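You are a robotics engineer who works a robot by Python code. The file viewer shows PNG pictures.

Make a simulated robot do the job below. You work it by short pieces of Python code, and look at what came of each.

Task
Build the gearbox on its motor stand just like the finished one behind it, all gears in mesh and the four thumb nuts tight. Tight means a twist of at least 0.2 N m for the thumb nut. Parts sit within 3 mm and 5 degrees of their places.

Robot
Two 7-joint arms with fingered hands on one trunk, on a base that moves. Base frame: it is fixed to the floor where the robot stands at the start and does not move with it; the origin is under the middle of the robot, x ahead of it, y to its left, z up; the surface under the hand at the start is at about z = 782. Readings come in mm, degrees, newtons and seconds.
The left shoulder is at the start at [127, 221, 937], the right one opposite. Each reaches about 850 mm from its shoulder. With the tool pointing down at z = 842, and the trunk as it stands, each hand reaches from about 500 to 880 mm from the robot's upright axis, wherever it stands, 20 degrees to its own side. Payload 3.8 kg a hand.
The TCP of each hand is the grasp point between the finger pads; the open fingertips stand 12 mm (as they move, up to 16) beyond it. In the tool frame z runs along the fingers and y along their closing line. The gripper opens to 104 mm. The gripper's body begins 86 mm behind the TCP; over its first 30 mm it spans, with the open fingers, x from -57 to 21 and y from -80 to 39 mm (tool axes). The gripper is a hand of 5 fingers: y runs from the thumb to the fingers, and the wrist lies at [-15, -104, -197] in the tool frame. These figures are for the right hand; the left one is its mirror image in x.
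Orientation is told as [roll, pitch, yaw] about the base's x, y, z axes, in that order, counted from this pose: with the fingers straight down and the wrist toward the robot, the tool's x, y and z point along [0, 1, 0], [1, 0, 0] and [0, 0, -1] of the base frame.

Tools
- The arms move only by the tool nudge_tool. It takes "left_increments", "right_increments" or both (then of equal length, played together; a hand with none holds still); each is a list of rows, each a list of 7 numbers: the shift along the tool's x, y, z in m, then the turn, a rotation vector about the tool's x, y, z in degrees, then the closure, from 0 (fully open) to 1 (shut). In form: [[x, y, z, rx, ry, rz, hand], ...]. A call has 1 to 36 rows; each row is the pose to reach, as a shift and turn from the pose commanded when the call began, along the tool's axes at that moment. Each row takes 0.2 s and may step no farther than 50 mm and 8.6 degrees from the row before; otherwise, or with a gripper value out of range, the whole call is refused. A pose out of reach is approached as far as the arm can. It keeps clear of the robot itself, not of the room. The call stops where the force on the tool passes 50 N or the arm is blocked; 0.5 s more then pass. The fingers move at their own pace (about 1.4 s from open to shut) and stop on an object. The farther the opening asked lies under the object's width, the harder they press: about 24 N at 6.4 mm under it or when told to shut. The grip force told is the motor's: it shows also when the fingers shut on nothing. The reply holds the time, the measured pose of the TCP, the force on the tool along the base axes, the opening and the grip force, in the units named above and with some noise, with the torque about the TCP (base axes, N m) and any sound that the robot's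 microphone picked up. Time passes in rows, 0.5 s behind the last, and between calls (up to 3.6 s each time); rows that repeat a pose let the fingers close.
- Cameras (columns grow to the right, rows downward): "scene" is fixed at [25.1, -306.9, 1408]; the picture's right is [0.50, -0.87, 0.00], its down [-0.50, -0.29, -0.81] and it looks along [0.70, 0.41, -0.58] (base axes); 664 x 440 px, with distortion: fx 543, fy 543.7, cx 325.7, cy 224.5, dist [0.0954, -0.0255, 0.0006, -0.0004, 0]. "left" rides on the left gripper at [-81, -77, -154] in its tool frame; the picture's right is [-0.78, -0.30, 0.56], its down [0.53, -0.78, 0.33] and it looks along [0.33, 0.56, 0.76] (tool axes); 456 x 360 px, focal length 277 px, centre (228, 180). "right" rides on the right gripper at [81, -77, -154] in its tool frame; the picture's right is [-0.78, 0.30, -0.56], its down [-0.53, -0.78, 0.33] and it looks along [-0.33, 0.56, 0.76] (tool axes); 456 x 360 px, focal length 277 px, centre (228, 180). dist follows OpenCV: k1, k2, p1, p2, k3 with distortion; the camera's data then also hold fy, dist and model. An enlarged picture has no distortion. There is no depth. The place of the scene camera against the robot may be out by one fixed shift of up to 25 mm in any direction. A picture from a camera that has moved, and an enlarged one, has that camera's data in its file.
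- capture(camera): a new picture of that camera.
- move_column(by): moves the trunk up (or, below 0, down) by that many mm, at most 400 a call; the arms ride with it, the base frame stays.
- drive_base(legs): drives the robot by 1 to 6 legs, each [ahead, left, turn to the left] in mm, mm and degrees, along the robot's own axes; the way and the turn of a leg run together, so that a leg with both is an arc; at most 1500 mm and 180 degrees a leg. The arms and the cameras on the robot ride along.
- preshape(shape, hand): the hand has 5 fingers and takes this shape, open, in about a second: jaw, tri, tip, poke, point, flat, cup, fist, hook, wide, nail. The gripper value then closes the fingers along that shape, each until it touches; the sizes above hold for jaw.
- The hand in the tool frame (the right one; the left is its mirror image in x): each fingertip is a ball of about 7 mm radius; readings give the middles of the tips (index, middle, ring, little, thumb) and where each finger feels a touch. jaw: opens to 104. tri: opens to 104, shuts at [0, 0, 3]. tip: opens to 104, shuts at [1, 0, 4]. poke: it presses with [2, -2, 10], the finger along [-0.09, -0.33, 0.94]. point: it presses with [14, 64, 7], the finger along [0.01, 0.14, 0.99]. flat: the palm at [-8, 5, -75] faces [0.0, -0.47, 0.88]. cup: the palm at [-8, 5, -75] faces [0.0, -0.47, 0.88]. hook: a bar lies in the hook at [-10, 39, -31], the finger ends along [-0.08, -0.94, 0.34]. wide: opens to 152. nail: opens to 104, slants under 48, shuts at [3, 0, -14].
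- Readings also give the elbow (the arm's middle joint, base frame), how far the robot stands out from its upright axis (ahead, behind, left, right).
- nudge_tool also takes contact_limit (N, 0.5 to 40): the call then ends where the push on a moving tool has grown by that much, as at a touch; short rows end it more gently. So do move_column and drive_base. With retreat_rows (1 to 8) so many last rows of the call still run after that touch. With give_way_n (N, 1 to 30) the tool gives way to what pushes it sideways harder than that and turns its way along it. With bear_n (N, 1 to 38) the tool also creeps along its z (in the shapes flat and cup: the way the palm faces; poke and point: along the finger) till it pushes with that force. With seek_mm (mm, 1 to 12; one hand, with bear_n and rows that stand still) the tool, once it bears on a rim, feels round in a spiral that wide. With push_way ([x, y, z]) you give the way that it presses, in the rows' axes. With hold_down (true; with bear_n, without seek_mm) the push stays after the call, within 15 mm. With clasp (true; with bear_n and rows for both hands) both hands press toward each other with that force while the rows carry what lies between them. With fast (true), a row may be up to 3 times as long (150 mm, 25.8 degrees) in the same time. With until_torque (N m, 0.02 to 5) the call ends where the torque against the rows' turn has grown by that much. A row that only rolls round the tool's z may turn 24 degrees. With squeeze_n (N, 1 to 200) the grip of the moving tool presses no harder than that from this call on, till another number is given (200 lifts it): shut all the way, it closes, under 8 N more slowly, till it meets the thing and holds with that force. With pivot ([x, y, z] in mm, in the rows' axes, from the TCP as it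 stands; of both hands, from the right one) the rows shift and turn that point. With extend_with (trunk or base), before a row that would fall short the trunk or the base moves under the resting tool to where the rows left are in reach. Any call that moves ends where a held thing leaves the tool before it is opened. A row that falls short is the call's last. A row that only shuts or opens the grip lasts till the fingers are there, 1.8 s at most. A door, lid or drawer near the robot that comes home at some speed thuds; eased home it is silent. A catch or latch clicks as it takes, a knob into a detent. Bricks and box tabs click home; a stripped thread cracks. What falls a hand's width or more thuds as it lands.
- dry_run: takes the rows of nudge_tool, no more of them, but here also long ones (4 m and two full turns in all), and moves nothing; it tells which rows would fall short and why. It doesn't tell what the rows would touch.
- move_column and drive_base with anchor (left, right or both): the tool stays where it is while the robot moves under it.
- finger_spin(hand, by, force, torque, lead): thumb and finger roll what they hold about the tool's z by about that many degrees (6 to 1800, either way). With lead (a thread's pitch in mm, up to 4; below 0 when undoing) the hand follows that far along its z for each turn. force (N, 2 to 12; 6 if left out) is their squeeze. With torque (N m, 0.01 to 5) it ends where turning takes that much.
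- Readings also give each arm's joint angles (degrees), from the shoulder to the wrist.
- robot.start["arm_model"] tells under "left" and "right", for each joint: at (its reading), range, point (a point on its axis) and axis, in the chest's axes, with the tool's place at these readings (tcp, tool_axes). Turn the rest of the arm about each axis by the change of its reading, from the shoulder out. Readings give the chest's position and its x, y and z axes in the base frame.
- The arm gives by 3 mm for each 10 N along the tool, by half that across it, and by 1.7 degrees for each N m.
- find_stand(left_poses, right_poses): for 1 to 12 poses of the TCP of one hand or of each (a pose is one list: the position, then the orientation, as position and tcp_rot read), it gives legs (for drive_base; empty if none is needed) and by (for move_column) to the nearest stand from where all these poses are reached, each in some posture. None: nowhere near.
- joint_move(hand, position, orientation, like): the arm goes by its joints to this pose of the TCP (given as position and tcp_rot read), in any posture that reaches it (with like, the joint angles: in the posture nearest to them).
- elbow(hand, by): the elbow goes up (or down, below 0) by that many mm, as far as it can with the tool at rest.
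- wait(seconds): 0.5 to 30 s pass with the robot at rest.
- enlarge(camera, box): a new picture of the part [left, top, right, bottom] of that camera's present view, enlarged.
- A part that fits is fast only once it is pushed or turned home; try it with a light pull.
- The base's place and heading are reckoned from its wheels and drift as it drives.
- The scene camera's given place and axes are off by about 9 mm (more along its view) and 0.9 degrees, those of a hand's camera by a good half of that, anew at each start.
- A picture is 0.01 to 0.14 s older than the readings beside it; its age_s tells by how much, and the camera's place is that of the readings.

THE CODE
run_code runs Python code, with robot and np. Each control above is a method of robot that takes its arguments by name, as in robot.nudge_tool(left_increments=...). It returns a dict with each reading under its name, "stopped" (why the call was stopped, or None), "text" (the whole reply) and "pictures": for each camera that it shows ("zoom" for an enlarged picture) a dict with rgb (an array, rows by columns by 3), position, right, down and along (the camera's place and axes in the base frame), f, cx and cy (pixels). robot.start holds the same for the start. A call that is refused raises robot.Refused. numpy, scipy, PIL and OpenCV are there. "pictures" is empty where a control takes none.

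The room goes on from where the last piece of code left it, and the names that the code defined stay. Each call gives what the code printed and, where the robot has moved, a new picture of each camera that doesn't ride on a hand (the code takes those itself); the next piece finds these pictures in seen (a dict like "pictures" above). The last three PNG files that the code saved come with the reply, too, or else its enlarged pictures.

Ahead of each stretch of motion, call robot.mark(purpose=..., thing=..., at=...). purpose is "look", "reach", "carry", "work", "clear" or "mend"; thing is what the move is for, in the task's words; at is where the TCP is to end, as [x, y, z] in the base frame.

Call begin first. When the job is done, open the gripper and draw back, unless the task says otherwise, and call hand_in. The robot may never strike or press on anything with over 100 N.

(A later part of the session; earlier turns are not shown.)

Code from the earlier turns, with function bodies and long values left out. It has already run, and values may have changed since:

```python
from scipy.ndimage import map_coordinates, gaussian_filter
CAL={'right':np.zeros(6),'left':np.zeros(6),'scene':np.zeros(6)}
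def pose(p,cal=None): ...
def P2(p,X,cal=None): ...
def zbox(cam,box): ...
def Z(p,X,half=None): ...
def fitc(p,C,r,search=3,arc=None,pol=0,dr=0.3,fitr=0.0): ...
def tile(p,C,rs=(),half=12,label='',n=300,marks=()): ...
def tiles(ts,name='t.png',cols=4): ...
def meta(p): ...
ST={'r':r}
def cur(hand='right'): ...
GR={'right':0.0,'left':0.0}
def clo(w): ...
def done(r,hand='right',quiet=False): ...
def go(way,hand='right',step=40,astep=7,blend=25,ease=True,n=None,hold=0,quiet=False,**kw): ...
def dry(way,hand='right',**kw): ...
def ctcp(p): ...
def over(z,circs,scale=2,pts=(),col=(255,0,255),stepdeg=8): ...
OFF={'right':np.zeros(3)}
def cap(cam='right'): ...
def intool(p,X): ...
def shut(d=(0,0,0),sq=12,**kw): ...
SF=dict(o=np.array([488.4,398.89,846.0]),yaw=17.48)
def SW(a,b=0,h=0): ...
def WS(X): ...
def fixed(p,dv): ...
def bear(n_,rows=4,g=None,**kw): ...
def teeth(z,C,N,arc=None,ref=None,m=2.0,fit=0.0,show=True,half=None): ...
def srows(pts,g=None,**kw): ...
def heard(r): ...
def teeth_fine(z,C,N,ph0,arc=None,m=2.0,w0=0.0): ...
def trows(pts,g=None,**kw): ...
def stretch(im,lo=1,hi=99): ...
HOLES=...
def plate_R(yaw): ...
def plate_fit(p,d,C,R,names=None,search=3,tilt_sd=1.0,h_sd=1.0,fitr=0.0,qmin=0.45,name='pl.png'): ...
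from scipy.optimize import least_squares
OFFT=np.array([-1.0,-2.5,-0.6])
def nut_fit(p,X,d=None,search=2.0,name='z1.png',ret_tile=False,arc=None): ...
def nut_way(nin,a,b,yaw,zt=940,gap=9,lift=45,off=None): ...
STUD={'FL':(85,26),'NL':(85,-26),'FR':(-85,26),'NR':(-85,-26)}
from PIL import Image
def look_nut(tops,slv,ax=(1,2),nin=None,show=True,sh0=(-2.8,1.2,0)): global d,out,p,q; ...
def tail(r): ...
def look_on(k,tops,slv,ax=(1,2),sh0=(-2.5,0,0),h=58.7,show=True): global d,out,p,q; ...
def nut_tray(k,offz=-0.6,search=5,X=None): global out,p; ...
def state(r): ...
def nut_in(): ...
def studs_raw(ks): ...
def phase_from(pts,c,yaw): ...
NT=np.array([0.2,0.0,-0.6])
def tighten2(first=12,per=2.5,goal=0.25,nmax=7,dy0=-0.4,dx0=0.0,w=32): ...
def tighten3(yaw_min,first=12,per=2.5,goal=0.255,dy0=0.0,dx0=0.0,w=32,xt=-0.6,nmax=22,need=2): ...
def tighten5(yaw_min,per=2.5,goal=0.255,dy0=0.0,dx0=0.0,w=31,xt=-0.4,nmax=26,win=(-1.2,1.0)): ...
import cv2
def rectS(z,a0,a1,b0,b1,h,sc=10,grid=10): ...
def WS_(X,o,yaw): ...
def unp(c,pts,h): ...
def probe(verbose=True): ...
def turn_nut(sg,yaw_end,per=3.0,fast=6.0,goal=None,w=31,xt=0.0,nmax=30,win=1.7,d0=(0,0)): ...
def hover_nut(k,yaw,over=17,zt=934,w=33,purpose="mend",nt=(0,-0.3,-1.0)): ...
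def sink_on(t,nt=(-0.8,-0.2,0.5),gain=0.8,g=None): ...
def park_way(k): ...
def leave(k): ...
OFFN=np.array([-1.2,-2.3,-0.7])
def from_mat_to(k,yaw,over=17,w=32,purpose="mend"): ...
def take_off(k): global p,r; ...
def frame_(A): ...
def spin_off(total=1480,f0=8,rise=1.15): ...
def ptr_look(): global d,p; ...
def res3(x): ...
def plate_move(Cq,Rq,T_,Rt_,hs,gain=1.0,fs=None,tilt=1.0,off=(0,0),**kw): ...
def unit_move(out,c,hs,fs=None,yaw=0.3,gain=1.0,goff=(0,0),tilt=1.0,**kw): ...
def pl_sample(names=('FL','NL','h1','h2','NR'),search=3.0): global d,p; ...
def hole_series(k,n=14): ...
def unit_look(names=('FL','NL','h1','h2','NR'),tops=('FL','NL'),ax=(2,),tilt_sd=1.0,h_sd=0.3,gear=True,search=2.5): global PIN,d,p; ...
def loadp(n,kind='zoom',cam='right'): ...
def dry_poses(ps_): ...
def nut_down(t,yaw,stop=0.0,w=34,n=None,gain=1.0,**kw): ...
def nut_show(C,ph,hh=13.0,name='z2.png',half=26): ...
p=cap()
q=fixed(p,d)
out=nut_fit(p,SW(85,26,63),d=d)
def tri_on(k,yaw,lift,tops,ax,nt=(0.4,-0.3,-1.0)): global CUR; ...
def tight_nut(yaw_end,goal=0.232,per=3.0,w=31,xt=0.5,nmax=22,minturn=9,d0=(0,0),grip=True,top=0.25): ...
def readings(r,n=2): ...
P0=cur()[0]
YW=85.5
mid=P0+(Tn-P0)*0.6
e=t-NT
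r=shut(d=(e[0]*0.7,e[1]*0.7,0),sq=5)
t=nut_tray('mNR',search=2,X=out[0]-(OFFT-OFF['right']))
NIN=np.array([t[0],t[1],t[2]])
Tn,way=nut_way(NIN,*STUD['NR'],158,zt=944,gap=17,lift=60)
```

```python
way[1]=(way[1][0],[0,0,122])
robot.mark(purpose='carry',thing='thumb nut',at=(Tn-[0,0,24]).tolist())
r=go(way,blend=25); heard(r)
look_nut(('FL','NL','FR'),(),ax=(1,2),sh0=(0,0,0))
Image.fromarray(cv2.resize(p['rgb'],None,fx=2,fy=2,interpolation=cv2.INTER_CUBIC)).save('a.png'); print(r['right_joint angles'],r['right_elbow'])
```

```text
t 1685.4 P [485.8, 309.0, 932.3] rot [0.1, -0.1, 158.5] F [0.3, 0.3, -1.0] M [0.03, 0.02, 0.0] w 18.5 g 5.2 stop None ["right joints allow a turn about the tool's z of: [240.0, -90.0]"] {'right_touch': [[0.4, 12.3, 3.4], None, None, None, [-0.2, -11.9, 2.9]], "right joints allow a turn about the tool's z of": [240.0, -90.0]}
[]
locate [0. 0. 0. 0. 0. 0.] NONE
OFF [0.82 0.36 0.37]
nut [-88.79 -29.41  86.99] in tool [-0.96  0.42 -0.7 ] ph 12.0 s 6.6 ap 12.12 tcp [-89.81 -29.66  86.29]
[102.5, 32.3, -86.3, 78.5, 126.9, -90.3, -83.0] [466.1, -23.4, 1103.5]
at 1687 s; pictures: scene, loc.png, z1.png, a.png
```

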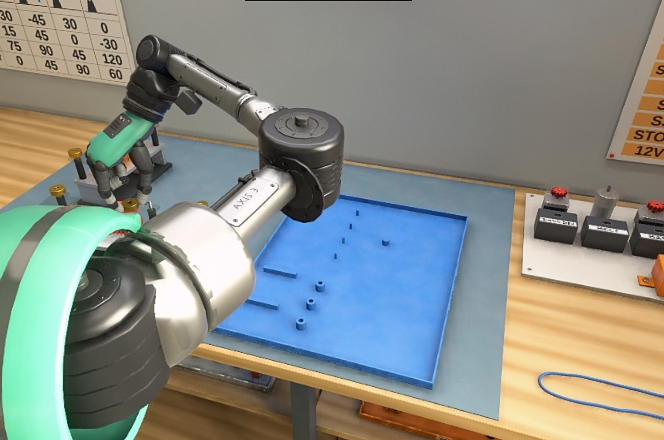

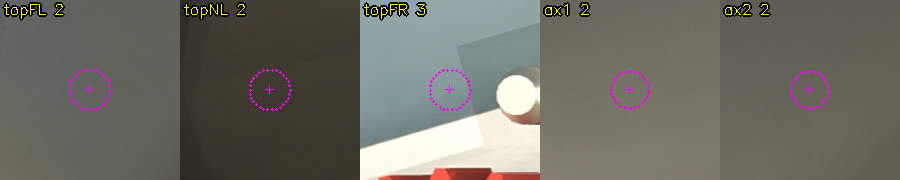

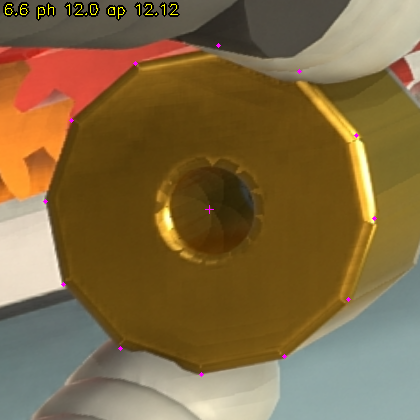

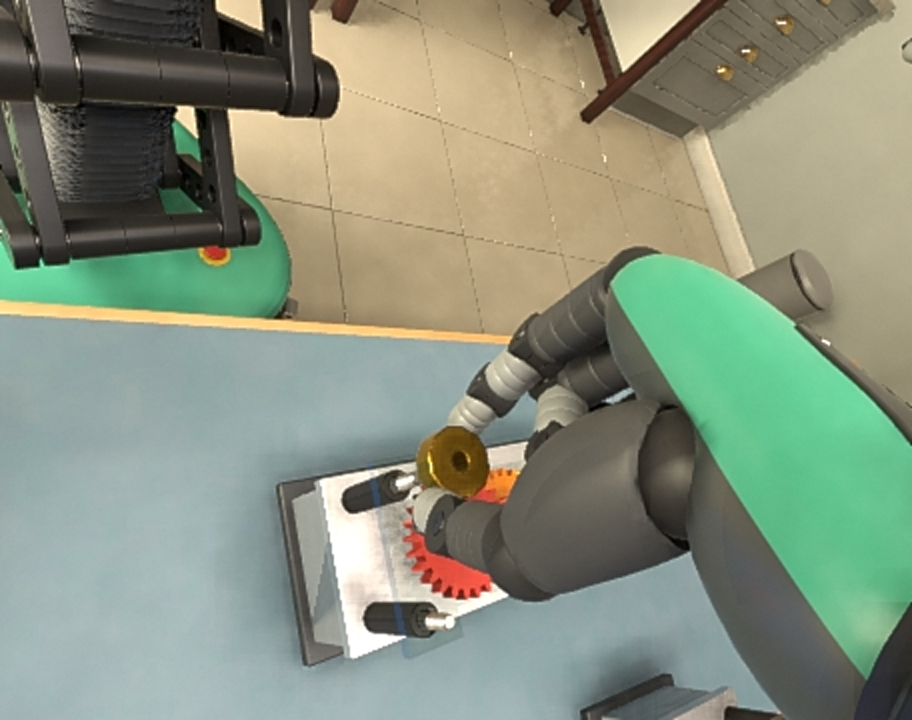

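```python
LOCP={'D0':np.zeros(3),'sp':1.2,'sr':0.12}
def loc_s(p,tops=(),slv=(),ax=(1,2),nuts=(),sh0=(-2.8,1.2,0),search=2.6,show=True,verbose=True):
    sh0=np.array(sh0,float)-LOCP['D0']; obs=[];ts=[]
    fe=[('top'+k,SW(*STUD[k],57.35),2.0,-1,0.08,9.0) for k in tops]+[('slv'+k,SW(*STUD[k],40.3),6.55,0,0.3,6.0) for k in slv]
    fe+=[('ax%d'%i,SW({1:20.88,2:-13.12}[i],0,45.4),1.85,-1,0.25,10) for i in ax]
    for k,X,r_,pol,sg,smin in fe:
        uv=P2(p,X+sh0)
        if not(10<uv[0]<446 and 10<uv[1]<350): continue
        z=Z(p,X+sh0); C,rr,s=fitc(z,X+sh0,r_,search=search,pol=pol)
        ts.append(tile(z,C,[rr],half=9,label='%s %.0f'%(k,s),n=180))
        if s>=smin: obs.append((k,X,meta(z),P2(z,C),sg))
    D0=LOCP['D0']
    def res(d,det=False):
        e=[]
        for k,X,m,uv,sg in obs: e+=list((P2(m,X,CAL[p['cam']]+d)-uv)/m['f']*np.linalg.norm(X-m['position'])/(1 if det else sg))
        if det: return np.array(e).reshape(-1,2)
        return np.r_[e,d[:3]/LOCP['sr'],(d[3:]-LOCP['Dc'])/LOCP['sp']]
    d=least_squares(res,np.r_[0,0,0,LOCP['Dc']],loss='soft_l1',f_scale=3).x
    d=least_squares(res,d,loss='cauchy',f_scale=3).x
    if verbose: print('locate',d,{o[0]:round(float(np.linalg.norm(e)),2) for o,e in zip(obs,res(d,True))} if obs else 'NONE')
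    if show and ts: tiles(ts,'loc.png',5)
    OFF['right']=np.array(ST['r']['right_position'])-ctcp(fixed(p,d))[0]
    return d
def set_shift(Dw):
    """expected error of the camera's place (world); converts to pose()'s parameters"""
    LOCP['D0']=np.array(Dw,float); J=np.array([pose(p,CAL['right']+np.r_[0,0,0,np.eye(3)[i]])[1]-pose(p,CAL['right'])[1] for i in range(3)]).T
    LOCP['Dc']=np.linalg.solve(J,LOCP['D0'])
set_shift((0.6,6.7,0)); print(LOCP)
d=loc_s(p,tops=('FR','NR'),slv=('FR','NR'),ax=(),sh0=(0,0,0),search=3)
print(WS(ctcp(fixed(p,d))[0]))
z=fixed(zbox('right',[150,200,290,340]),d)
im=over(z,[(SW(-85,26,57.35),2.0),(SW(-85,-26,57.35),2.0),(SW(-85,26,40.3),6.55),(SW(-85,-26,40.3),6.55),(SW(-85,26,0),6.55),(SW(-85,-26,0),6.55),(SW(-49.12,0,27.2),28)],stepdeg=10); Image.fromarray(im).save('z2.png')
```

```text
{'D0': array([0.6, 6.7, 0. ]), 'sp': 1.2, 'sr': 0.12, 'Dc': array([5.58, 1.98, 3.2 ])}
locate [-0.03 -0.01  0.09  3.92  1.05 -1.4 ] {'topFR': 0.06, 'topNR': 3.5, 'slvFR': 0.62, 'slvNR': 0.55}
[-87.68 -27.31  89.11]
at 1689 s; pictures: loc.png, z2.png
```

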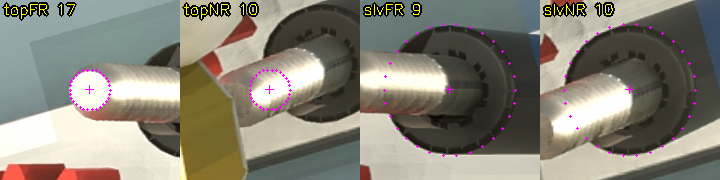

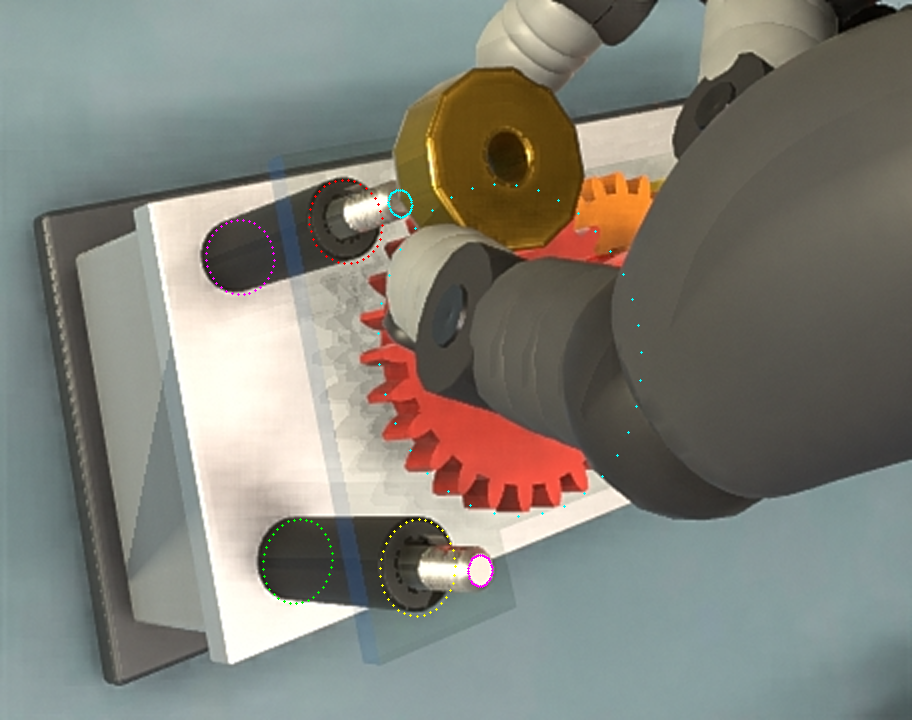

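```python
zs=zbox('scene',[85,175,195,248]); Image.fromarray(cv2.resize(zs['rgb'],None,fx=2,fy=2,interpolation=cv2.INTER_CUBIC)).save('z2.png')
```

```text
at 1691 s; pictures: z2.png
```

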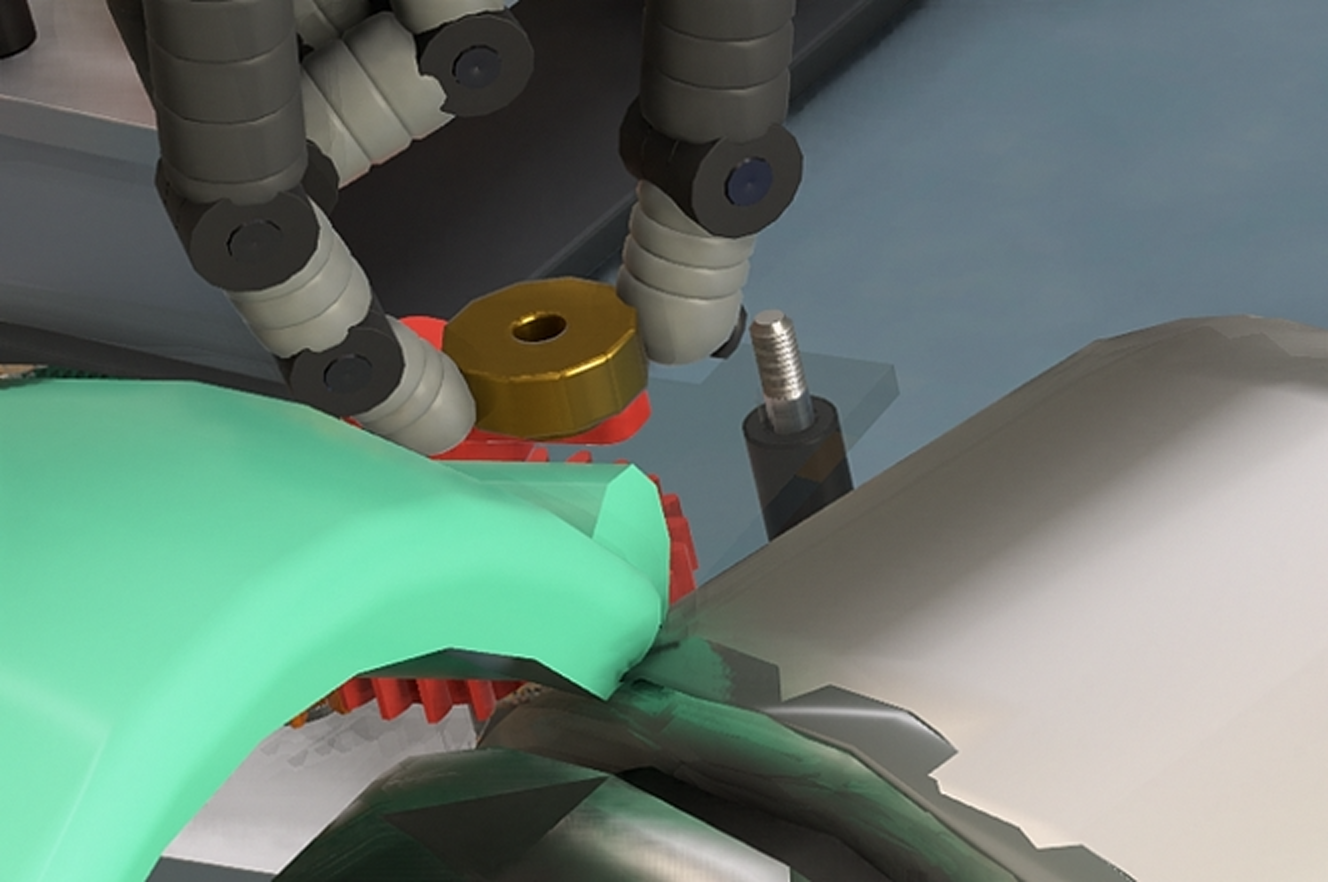

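```python
def scn_uv(X):   # pixel in the doubled zoom [85,175,195,248], tied to the two right-hand studs
    a_=np.array([579,523.])-P2(zs,SW(-85,-26,57.35))*2; b_=np.array([769,317.])-P2(zs,SW(-85,26,57.35))*2
    f=np.clip((WS(X)[1]+26)/52,0,1); return P2(zs,X)*2+a_*(1-f)+b_*f
def joint_loc(uv_s,nin,tops=('FR',),slv=('FR','NR')):
    global p,d,q,out
    obs=[];ts=[]
    for k,X,r_,pol,sg in [('top'+k,SW(*STUD[k],57.35),2.0,-1,0.08) for k in tops]+[('slv'+k,SW(*STUD[k],40.3),6.55,0,0.5) for k in slv]:
        z=Z(p,X-LOCP['D0']); zf=fixed(z,np.r_[0,0,0,LOCP['Dc']]); C,rr,s=fitc(zf,X,r_,search=3,pol=pol); ts.append(tile(zf,C,[rr],half=9,label='%s %.0f'%(k,s),n=180))
        if s>6: obs.append((k,X,meta(z),P2(zf,C),sg))
    tiles(ts,'loc.png',5)
    def nutpos(dv): T,Rt=ctcp(fixed(p,dv)); return T+Rt@nin
    def res(dv,det=False):
        e=[]
        for k,X,m,uv,sg in obs: e+=list((P2(m,X,CAL['right']+dv)-uv)/m['f']*np.linalg.norm(X-m['position'])/(1 if det else sg))
        if uv_s is not None: e+=list((scn_uv(nutpos(dv))-uv_s)/7.2/(1 if det else 0.25))
        return np.array(e).reshape(-1,2) if det else np.r_[e,dv[:3]/0.15,(dv[3:]-LOCP['Dc'])/4]
    d=least_squares(res,np.r_[0,0,0,LOCP['Dc']]).x; q=fixed(p,d)
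    OFF['right']=np.array(ST['r']['right_position'])-ctcp(q)[0]
    print('d',d,res(d,True).round(2).tolist(),'nut',WS(nutpos(d)),'TCP',WS(ctcp(q)[0]),'OFF',OFF['right']); return nutpos(d)
Xn=joint_loc(np.array([538,327.]),np.array([-0.96,0.42,-0.7]))
```

```text
d [ 0.03  0.03 -0.07  3.46  1.48 -1.16] [[0.0, -0.04], [0.22, 0.53], [0.42, 0.29], [-0.27, -0.02]] nut [-86.69 -26.98  89.39] TCP [-87.71 -27.22  88.69] OFF [-0.93 -2.33 -2.03]
at 1694 s; pictures: loc.png
```

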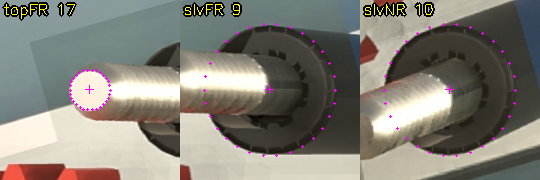

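```python
set_shift(pose(q)[1]-pose(p)[1]); print(LOCP)
B=WS(Xn); e=np.array(STUD['NR'])-B[:2]; dz=74.2-B[2]
r=srows([(e[0]*f,e[1]*f,dz*g_) for f,g_ in ((0.5,0.2),(1,0.55),(1,0.85),(1,1))],contact_limit=3); heard(r)
p=cap(); Xn=joint_loc(None,np.array([-0.96,0.42,-0.7]))
out=nut_fit(p,Xn,d=d); NIN=intool(q,out[0]); print(NIN,out[1:4])
zs=zbox('scene',[85,175,195,248]); im=cv2.resize(zs['rgb'],None,fx=2,fy=2,interpolation=cv2.INTER_CUBIC)
uv=scn_uv(out[0]); print(uv); cv2.drawMarker(im,(int(round(uv[0])),int(round(uv[1]))),(0,255,255),cv2.MARKER_CROSS,9,1)
Image.fromarray(cv2.resize(im[280:580,400:850],None,fx=2,fy=2,interpolation=cv2.INTER_CUBIC)).save('z2.png')
```

```text
{'D0': array([1.85, 2.59, 2.31]), 'sp': 1.2, 'sr': 0.12, 'Dc': array([ 3.46,  1.48, -1.16])}
t 1697.2 P [486.4, 311.1, 916.4] rot [0.1, -0.1, 158.5] F [0.8, -0.2, -1.3] M [-0.01, 0.03, 0.0] w 20.0 g 4.9 stop None ["right joints allow a turn about the tool's z of: [240.0, -90.0]"] {'right_touch': [[-0.2, 11.8, 4.3], None, None, None, [-1.0, -12.9, 3.5]], "right joints allow a turn about the tool's z of": [240.0, -90.0]}
[]
d [-0.01  0.02  0.01  3.69  0.55  0.29] [[-0.01, -0.01], [0.26, 0.54], [0.27, -0.11]] nut [-84.33 -25.06  71.77] TCP [-85.35 -25.3   71.07] OFF [-1.52 -3.04 -0.31]
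[-1.38  0.3  -0.7 ] (np.float64(12.5), np.float32(6.4094462), 12.12)
[554.99 426.89]
at 1699 s; pictures: scene, loc.png, z1.png, z2.png
```

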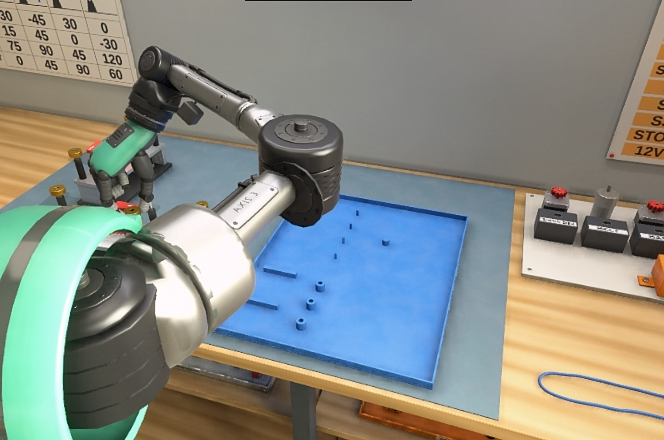

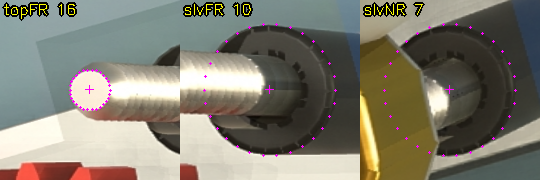

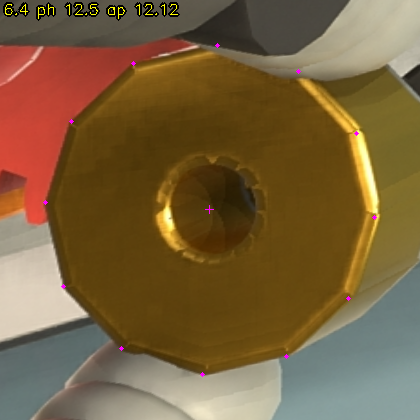

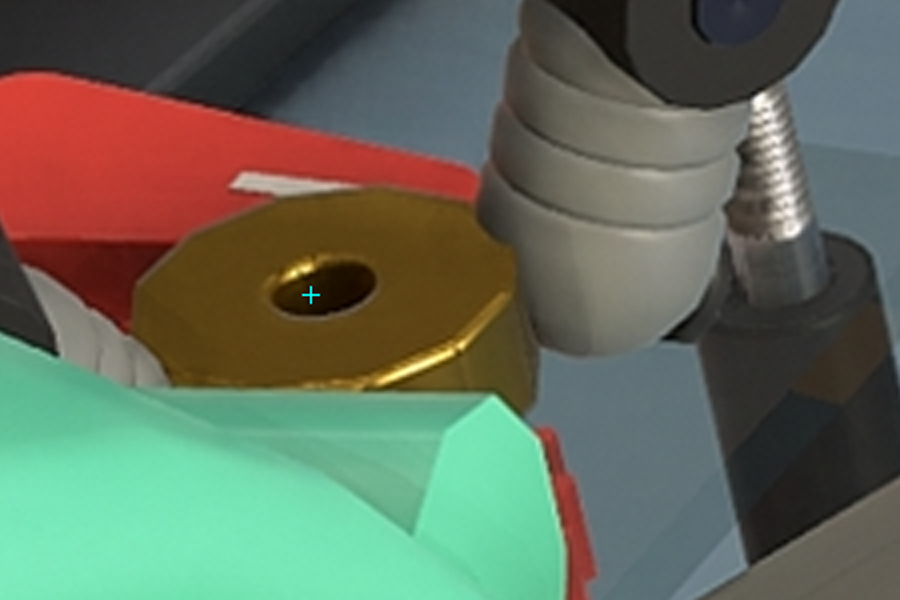

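```python
Xn=joint_loc(np.array([400+322/2,280+286/2.]),NIN,slv=('FR',))
```

```text
d [ 0.02  0.   -0.13  3.45  0.04 -1.08] [[0.02, -0.03], [0.35, 0.55], [-0.33, -0.14]] nut [-85.01 -24.99  72.89] TCP [-86.3  -25.58  72.19] OFF [-1.51 -2.05 -1.43]
at 1701 s; pictures: loc.png
```

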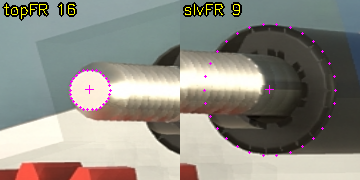

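```python
r=srows([(0.1,-0.9,-0.5),(0.1,-1.0,-2),(0.1,-1.0,-4),(0.1,-1.0,-6),(0.1,-1.0,-7.7),(0.1,-1.0,-9)],contact_limit=3); heard(r); state(r)
p=cap(); Xn=joint_loc(None,NIN,slv=())
out=nut_fit(p,Xn,d=d); print(WS(out[0]),intool(q,out[0]),out[1:4])
z=fixed(zbox('right',[170,200,290,330]),d); Image.fromarray(over(z,[(SW(-85,-26,57.35),2.0),(SW(-85,-26,40.3),6.55)])).save('z2.png')
```

```text
t 1704.6 P [485.2, 312.0, 906.6] rot [0.1, -0.1, 158.5] F [0.5, -1.2, 0.0] M [0.04, 0.0, 0.01] w 16.9 g 4.7 stop None ["right joints allow a turn about the tool's z of: [240.0, -100.0]"] {'right_touch': [[1.2, 13.2, 3.9], None, None, None, [-2.1, -12.1, 3.4]], "right joints allow a turn about the tool's z of": [240.0, -100.0]}
[]
   yaw 158.5 Mz 0.01 F_tool [ 0.93 -0.91  0.  ] g 4.7 tips [[-0.4, 17.0, 5.3], [-8.0, -1.7, -57.0], [0.6, -17.7, 3.1]] touch [[1.2, 13.2, 3.9], None, None, None, [-2.1, -12.1, 3.4]]
d [ 0.   -0.    0.    2.81  0.72 -0.76] [[-0.0, -0.0]] nut [-84.33 -25.79  63.57] TCP [-85.61 -26.38  62.87] OFF [-1.75 -1.59 -1.91]
[-84.69 -26.45  63.57] [-0.7   0.61 -0.7 ] (np.float64(16.0), np.float32(6.2172794), 12.12)
at 1706 s; pictures: scene, loc.png, z1.png, z2.png
```

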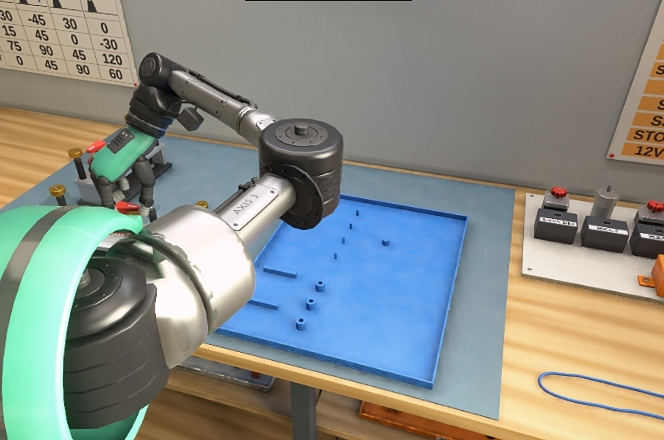

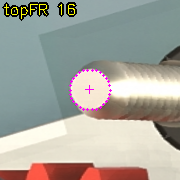

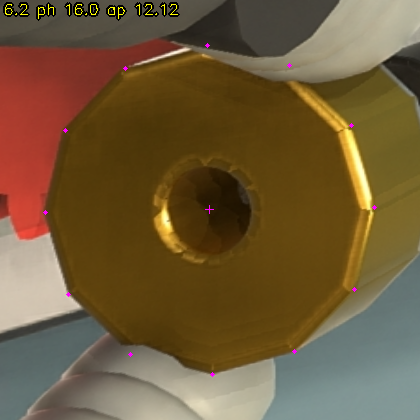

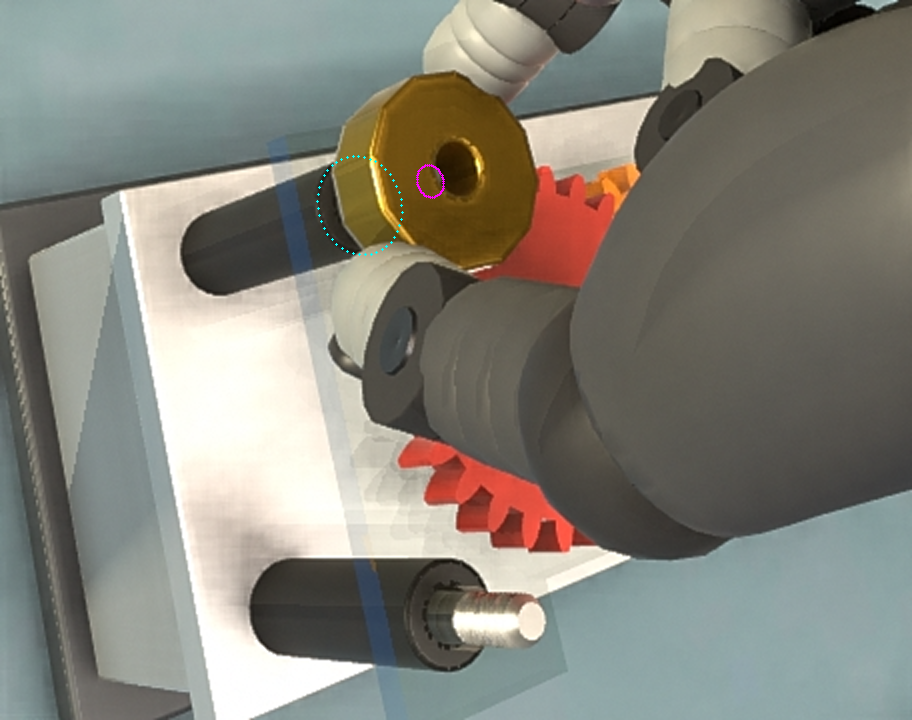

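```python
robot.mark(purpose='work',thing='thumb nut',at=[485.2,312.0,902.5])
r=bear(2.5,rows=3); heard(r); state(r)
p=cap(); Xn=joint_loc(None,NIN,slv=())
out=nut_fit(p,SW(-85,-26,63),d=d); print(WS(out[0]),intool(q,out[0]),out[1:4])
```

```text
t 1706.7 P [485.3, 311.3, 905.1] rot [0.1, -0.1, 158.5] F [-0.2, -0.1, 2.8] M [0.0, 0.04, -0.01] w 16.9 g 5.0 stop None ["right joints allow a turn about the tool's z of: [240.0, -100.0]"] {'right_mean force': [0.54, -0.68, 0.58], 'right_touch': [[0.7, 13.0, 4.1], None, None, None, [-2.5, -13.3, 3.0]], "right joints allow a turn about the tool's z of": [240.0, -100.0]}
['right_mean force: [0.54, -0.68, 0.58]']
   yaw 158.5 Mz -0.01 F_tool [ 0.17  0.15 -2.8 ] g 5.0 tips [[-0.4, 17.0, 5.3], [-8.0, -1.7, -57.0], [0.6, -17.7, 3.1]] touch [[0.7, 13.0, 4.1], None, None, None, [-2.5, -13.3, 3.0]]
d [ 0.    0.   -0.    4.12  1.12 -1.03] [[0.0, -0.0]] nut [-84.82 -26.05  62.75] TCP [-86.1  -26.65  62.05] OFF [-1.54 -1.74 -2.59]
[-85.06 -26.49  63.  ] [-0.93  0.5  -0.95] (np.float64(16.5), np.float32(6.148903), 12.12)
at 1707 s; pictures: scene, loc.png, z1.png
```

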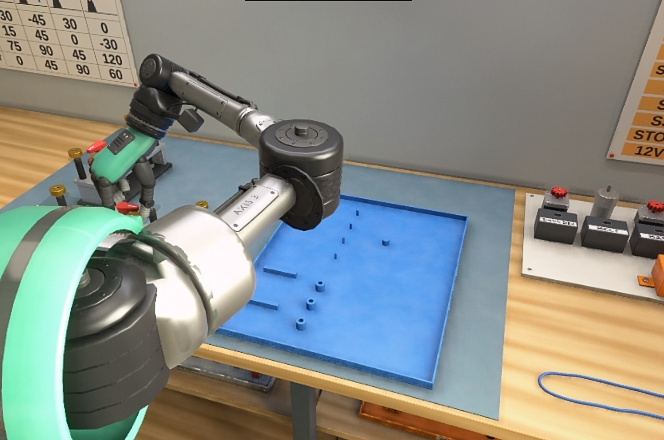

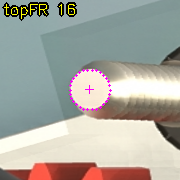

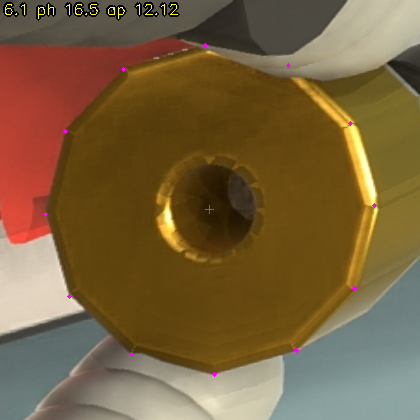

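```python
r=robot.finger_spin(hand='right',by=1260,force=6,lead=0.75); done(r); tail(r); GR['right']=clo(r['right_gripper_width'])
CUR={'k':'NR','tops':('FR','NR'),'ax':()}
dep=look_on('NR',('FR','NR'),(),ax=(),sh0=(0,0,0))
```

```text
t 1768.5 P [485.5, 310.9, 901.7] rot [0.1, -0.1, 158.5] F [-0.4, 0.3, 0.0] M [0.03, 0.02, 0.06] w 26.4 g 0.0 stop None ['heard: pop, pop', 'fingers rolled: 1111.0', 'strokes: 30'] {}
['heard: pop, pop', 'fingers rolled: 1111.0', 'strokes: 30']
locate [ 0.04 -0.02  0.05  2.46  1.    0.86] {'topFR': 0.03, 'topNR': 0.03}
nut [-84.65 -26.18  58.7 ] ph 3.0 s 6.5 ap 11.96 in tool [-0.34 -0.09 -1.73] tcp [-84.86 -26.45  56.97] OFF [-1.18 -3.39 -0.91]
stud top at [-85.03 -25.95  57.35] score 11.7 nut top over stud top 1.90 across 0.19
at 1770 s; pictures: scene, loc.png, z1.png
```

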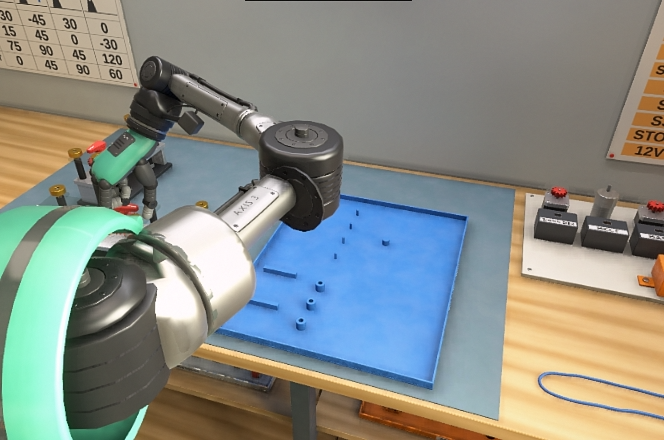

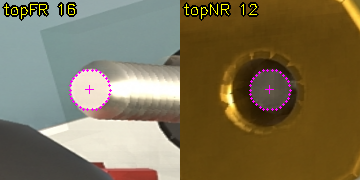

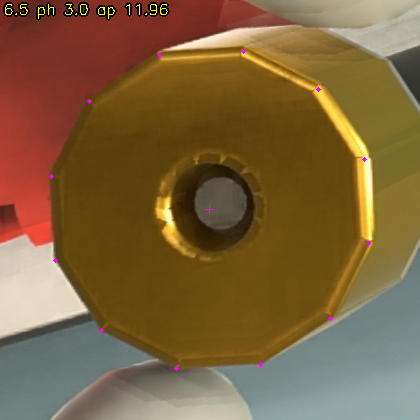

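```python
print(ST['r']['text'])
zs=zbox('scene',[85,175,195,248]); Image.fromarray(cv2.resize(zs['rgb'],None,fx=2,fy=2,interpolation=cv2.INTER_CUBIC)).save('z1.png')
z=fixed(zbox('right',[170,200,290,330]),d); Image.fromarray(over(z,[(SW(-49.12,0,27.2),28)],stepdeg=5)).save('z2.png')
Image.fromarray(cv2.resize(p['rgb'],None,fx=2,fy=2,interpolation=cv2.INTER_CUBIC)).save('a.png')
```

```text
clock: 1768.5
left_position: [224.0, 655.0, 1041.9]
left_tcp_rot: [-0.2, -0.1, 26.7]
left_force: [-0.1, 0.3, 0.0]
left_moment: [0.03, -0.02, 0.0]
left_gripper_width: 95.6
left_gripper_force: 0.0
left_shape: tip
left_fingertips: [[0.3, 57.6, 2.8], [8.3, -4.2, -46.5], [24.9, -6.6, -55.4], [35.4, -7.2, -61.6], [0.2, -59.2, 0.3]]
left_joint angles: [90.8, 99.5, -53.0, 127.3, 90.0, -77.1, 29.4]
left_elbow: [-185.3, 613.6, 1120.4]
right_position: [485.5, 310.9, 901.7]
right_tcp_rot: [0.1, -0.1, 158.5]
right_force: [-0.4, 0.3, 0.0]
right_moment: [0.03, 0.02, 0.06]
right_gripper_width: 26.4
right_gripper_force: 0.0
right_shape: tip
right_fingertips: [[-0.2, 21.9, 4.7], [-8.2, -2.8, -48.8], [-25.1, -5.4, -56.9], [-35.3, -7.4, -62.8], [-0.7, -24.1, 3.2]]
right_joint angles: [99.4, 32.2, -86.7, 78.6, 124.8, -88.1, -84.4]
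right_elbow: [470.9, -20.6, 1092.2]
trunk travel left (down, up): [-181.0, 276.0]
robot x, y, heading: [16.9, 137.6, 27.9]
stands out: [639.0, 385.0, 582.0, 421.0]
chest position: [38.9, 151.9, 1105.2]
chest axes: [[0.8678, 0.4556, -0.1984], [-0.4648, 0.8854, -0.0001], [0.1756, 0.0923, 0.9801]]
heard: pop, pop
fingers rolled: 1111.0
strokes: 30
at 1772 s; pictures: z1.png, z2.png, a.png
```

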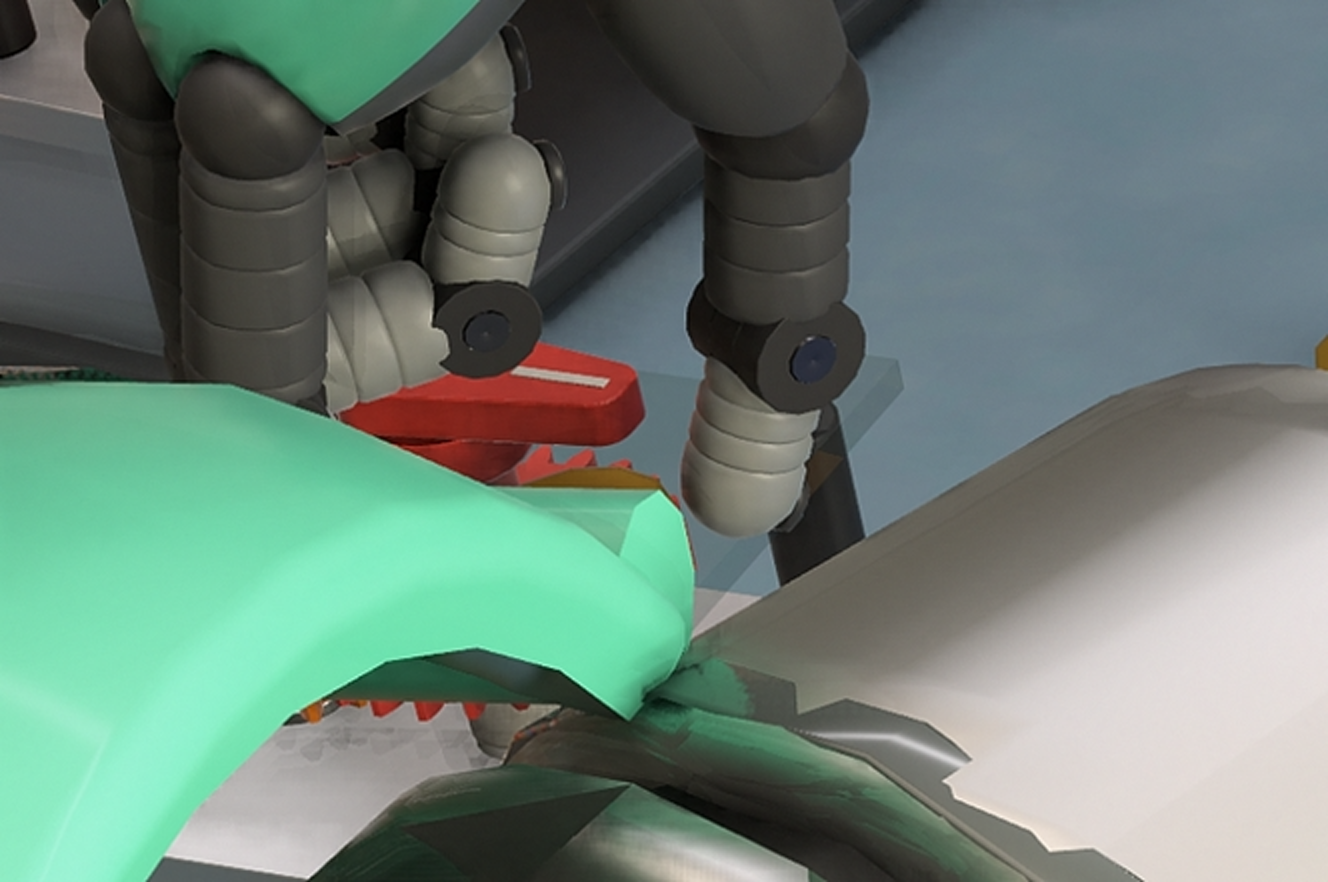

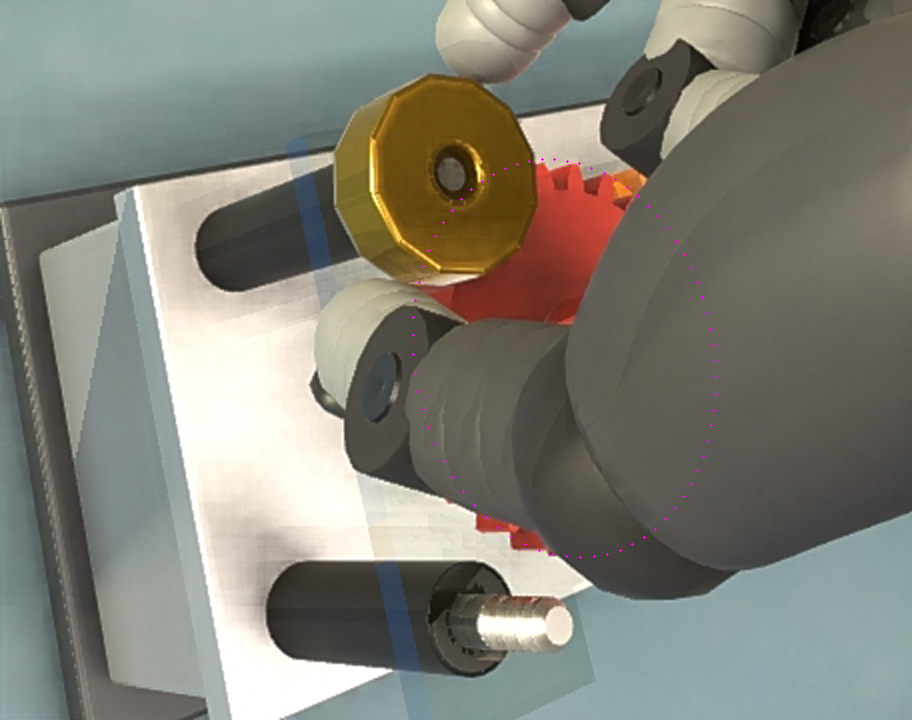

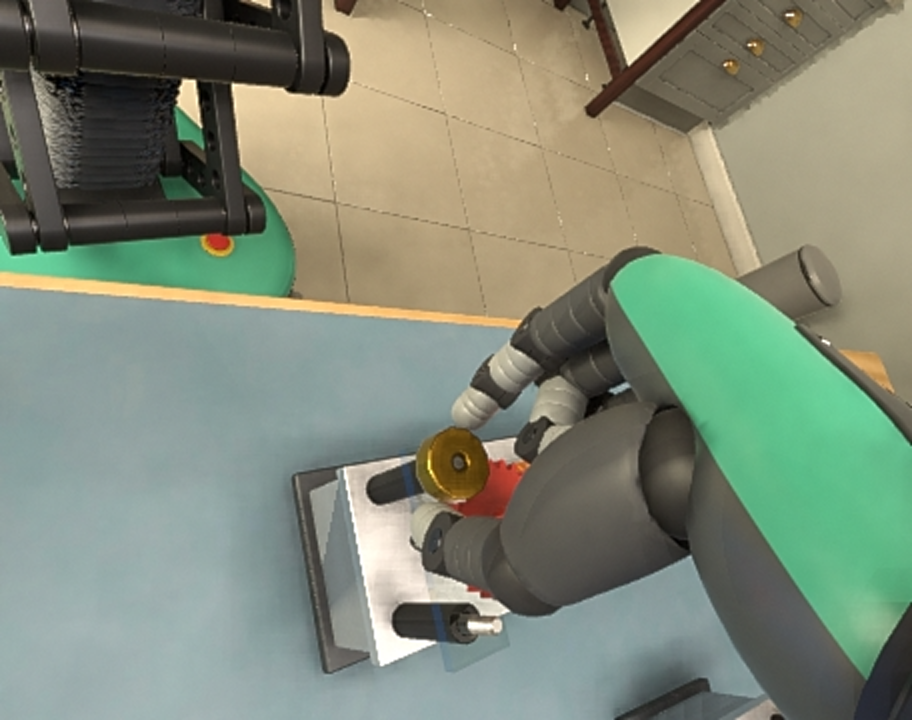

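```python
P0=cur()[0]; set_shift((0,0,0))
Tp=SW(-27,-64,45.4+7+32)+OFFN
way=[(P0+[0,0,22],None,clo(30)),(P0+[-3,0,44],145,clo(30)),((P0+Tp)/2+[0,0,32],80,clo(30)),(Tp+[0,0,6],SF['yaw'],clo(30))]
dry(way,blend=15)
robot.mark(purpose='mend',thing='axles',at=Tp.tolist())
r=go(way,blend=15); heard(r)
r=done(robot.preshape(shape='point',hand='right')); GR['right']=0.0; print(r['right_fingertips'])
p=cap(); d=loc_s(p,tops=('FL','NL','FR','NR'),slv=(),ax=(1,2),sh0=(0,0,0),search=4)
Image.fromarray(cv2.resize(p['rgb'],None,fx=2,fy=2,interpolation=cv2.INTER_CUBIC)).save('a.png')
```

```text
every row is in reach
right fingertips at the last pose, as now bent (base frame): [[453.0, 364.0, 931.0], [432.0, 350.0, 982.0], [433.0, 332.0, 990.0], [435.0, 321.0, 997.0], [411.0, 352.0, 932.0]]
t 1779.4 P [433.8, 357.6, 934.5] rot [-0.3, -0.3, 15.9] F [-0.2, -0.4, 0.4] M [0.02, -0.04, -0.01] w 30.6 g 0.1 stop None ["right joints allow a turn about the tool's z of: [110.0, -240.0]"] {"right joints allow a turn about the tool's z of": [110.0, -240.0]}
[]
t 1781.0 P [433.8, 357.5, 934.6] rot [-0.4, -0.3, 16.0] F [0.0, 0.3, 0.0] M [0.01, -0.01, 0.0] w 0.0 g 0.1 stop None [] {}
[[13.8, 63.3, 0.3], [-10.3, -7.0, -55.1], [-23.5, -10.4, -56.5], [-37.2, -10.6, -60.0], [17.7, 32.9, -28.1]]
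locate [-0.06 -0.03  0.05  0.36 -0.75 -0.32] {'topFL': 0.05, 'topNL': 0.06, 'ax1': 0.31, 'ax2': 0.52}
at 1782 s; pictures: scene, loc.png, a.png
```

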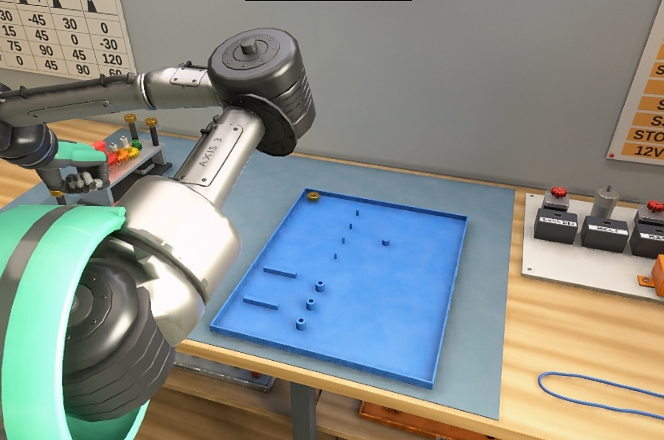

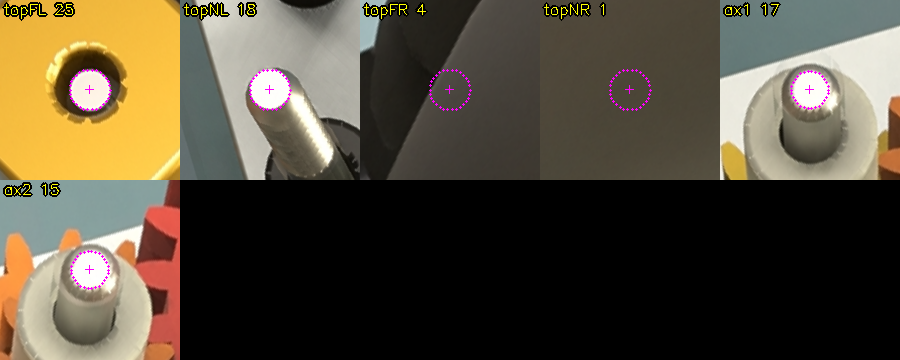

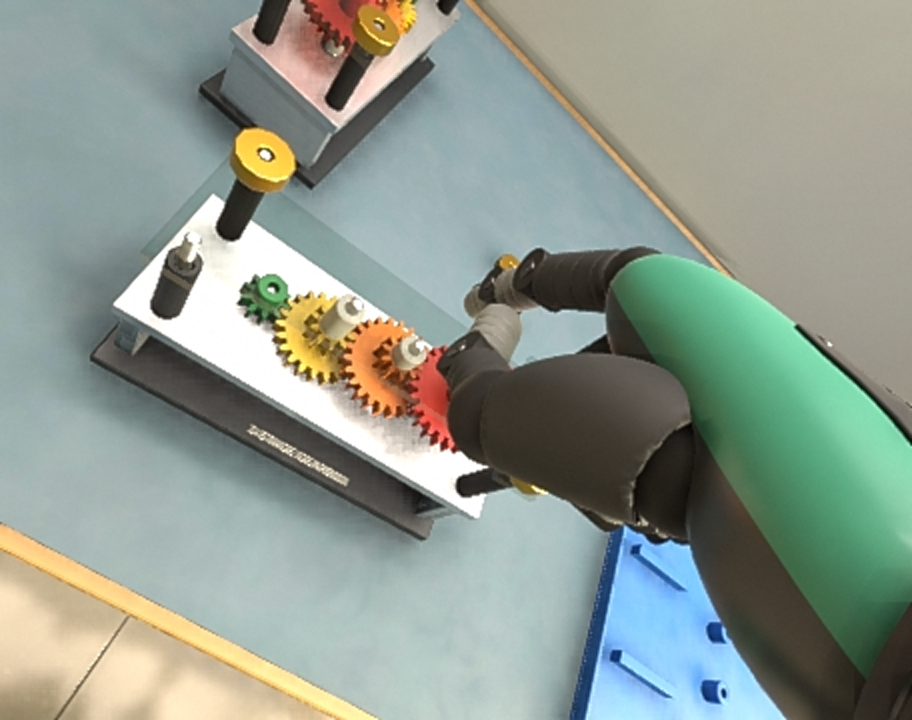

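```python
d=loc_s(p,tops=('FL','NL'),slv=(),ax=(),sh0=(0,0,0),search=4); q=fixed(p,d); print('TCP',WS(ctcp(q)[0]))
ims=[]
for nm,a_ in (('ax1',20.88),('ax2',-13.12)):
    X=SW(a_,0,45.4); z=fixed(Z(p,X),d); C,rr,s_=fitc(z,X,1.85,search=2,pol=-1); print(nm,WS(C)-[a_,0,45.4],s_)
    ims.append(np.ascontiguousarray(stretch(tile(z,X,half=7,n=440))))
Image.fromarray(np.hstack(ims)).save('z1.png')
Cq,Rq=plate_fit(p,d,SW(0,0,45.3),plate_R(SF['yaw']),names=('NL','h1','h2'),search=1.5,tilt_sd=0.05,h_sd=0.03)
print({k:np.round(WS(Cq+Rq@[a,b,0])-[a,b,0],2).tolist() for k,((a,b),r_) in HOLES.items()})
z=fixed(Z(p,SW(-40,0,27),half=50),d); ph,c,t_=teeth(z,SW(-49.12,0,27.2),26,arc=(-100,20),fit=0.8); Image.fromarray(t_).save('z2.png'); teeth_fine(z,c,26,ph,arc=(-100,20))
```

```text
locate [-0.01  0.01  0.05  0.09 -0.67 -0.1 ] {'topFL': 0.02, 'topNL': 0.02}
TCP [-26.39 -62.76  90.83]
ax1 [ 0.37 -0.17 -0.  ] 15.820055
ax2 [ 0.29  0.72 -0.  ] 14.984643
plate moved [-0.93  0.87  0.   -0.    0.   -0.56] {'NL': 1.68, 'h1': 0.99, 'h2': 0.07} yaw 15.64 slope along a -0.00 b -0.00
{'FL': [0.84, 0.17, 45.29], 'NL': [1.34, 0.18, 45.3], 'FR': [0.85, -1.48, 45.31], 'NR': [1.35, -1.48, 45.31], 'h1': [1.09, -0.45, 45.3], 'h2': [1.1, -0.78, 45.3], 'big': [1.1, -1.13, 45.3]}
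26 n 82 centre [-48.95   1.3   27.2 ] phase 13.45 half widths {np.float64(-1.0): np.float64(1.54), np.float64(-0.5): np.float64(1.42), np.float64(0.0): np.float64(1.38), np.float64(0.5): np.float64(1.21), np.float64(1.0): np.float64(1.0)} mad 0.061
at 1786 s; pictures: z1.png, pl.png, z2.png
```

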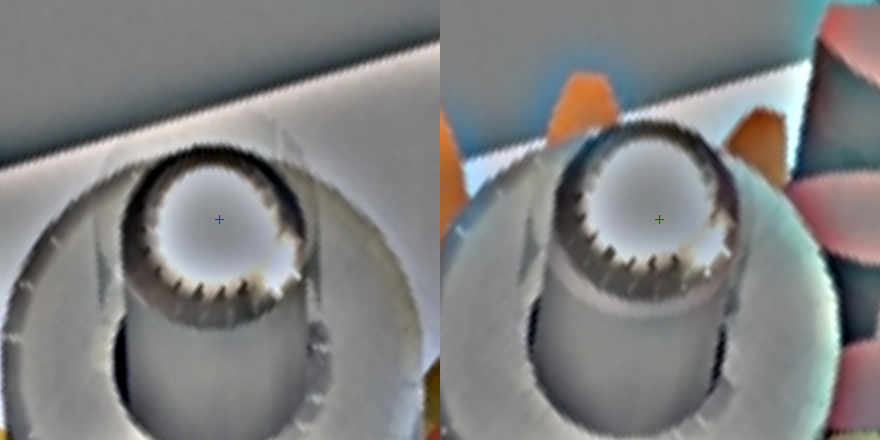

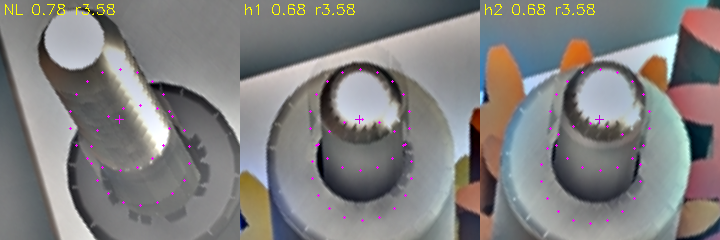

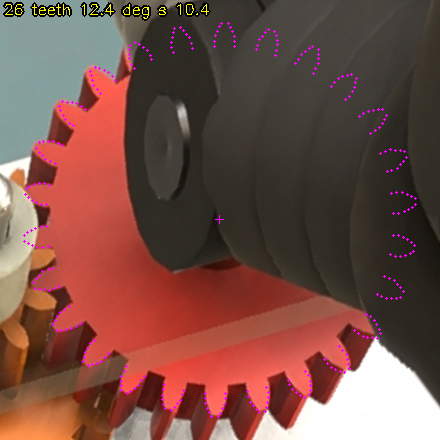

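```python
def edge_b(z,a_list,b0=-42,b1=-28,h=0.0):
    o=[]
    for a_ in a_list:
        uv=P2(z,SW(a_,(b0+b1)/2,h))
        if not(8<uv[0]<448 and 8<uv[1]<352): o.append(np.nan); continue
        R_=rectS(z,a_-2,a_+2,b0,b1,h,sc=10,grid=0).astype(float).mean((1,2)); R_=gaussian_filter(R_,2); g=np.diff(R_); i=g.argmax(); w=np.clip(g[max(0,i-6):i+7]-g[i]*0.4,0,None); o.append(b0+((np.arange(max(0,i-6),max(0,i-6)+len(w))*w).sum()/w.sum()+0.5)/10)
    return np.round(o,2)
zA=fixed(zbox('right',[50,120,170,215]),d); zB=fixed(zbox('right',[140,180,260,275]),d)
al=[70,50,30,10,-10,-30,-50,-65]
print(edge_b(zA,al)); print(edge_b(zB,al))
Image.fromarray(np.hstack([zA['rgb'],zB['rgb']])).save('z1.png')
po=fixed(loadp(4038,'right'),np.array([-0.06,0.06,0.03,1.17,-1.75,1.37])); print('old full',edge_b(po,al)); print('new full',edge_b(q,al))
Image.fromarray(np.vstack([rectS(po,-110,110,-50,-20,0,sc=5),rectS(q,-110,110,-50,-20,0,sc=5)])).save('z2.png')
```

```text
[-38.32 -38.31 -38.29 -38.27    nan    nan    nan    nan]
[   nan    nan    nan -38.26 -38.25 -38.23 -38.21 -38.2 ]
old full [-38.24 -38.25 -38.19 -38.22 -38.24 -38.26 -38.31 -38.37]
new full [-38.64 -38.62 -38.6  -38.59 -38.54 -38.48 -38.42 -38.36]
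at 1788 s; pictures: z1.png, z2.png
```

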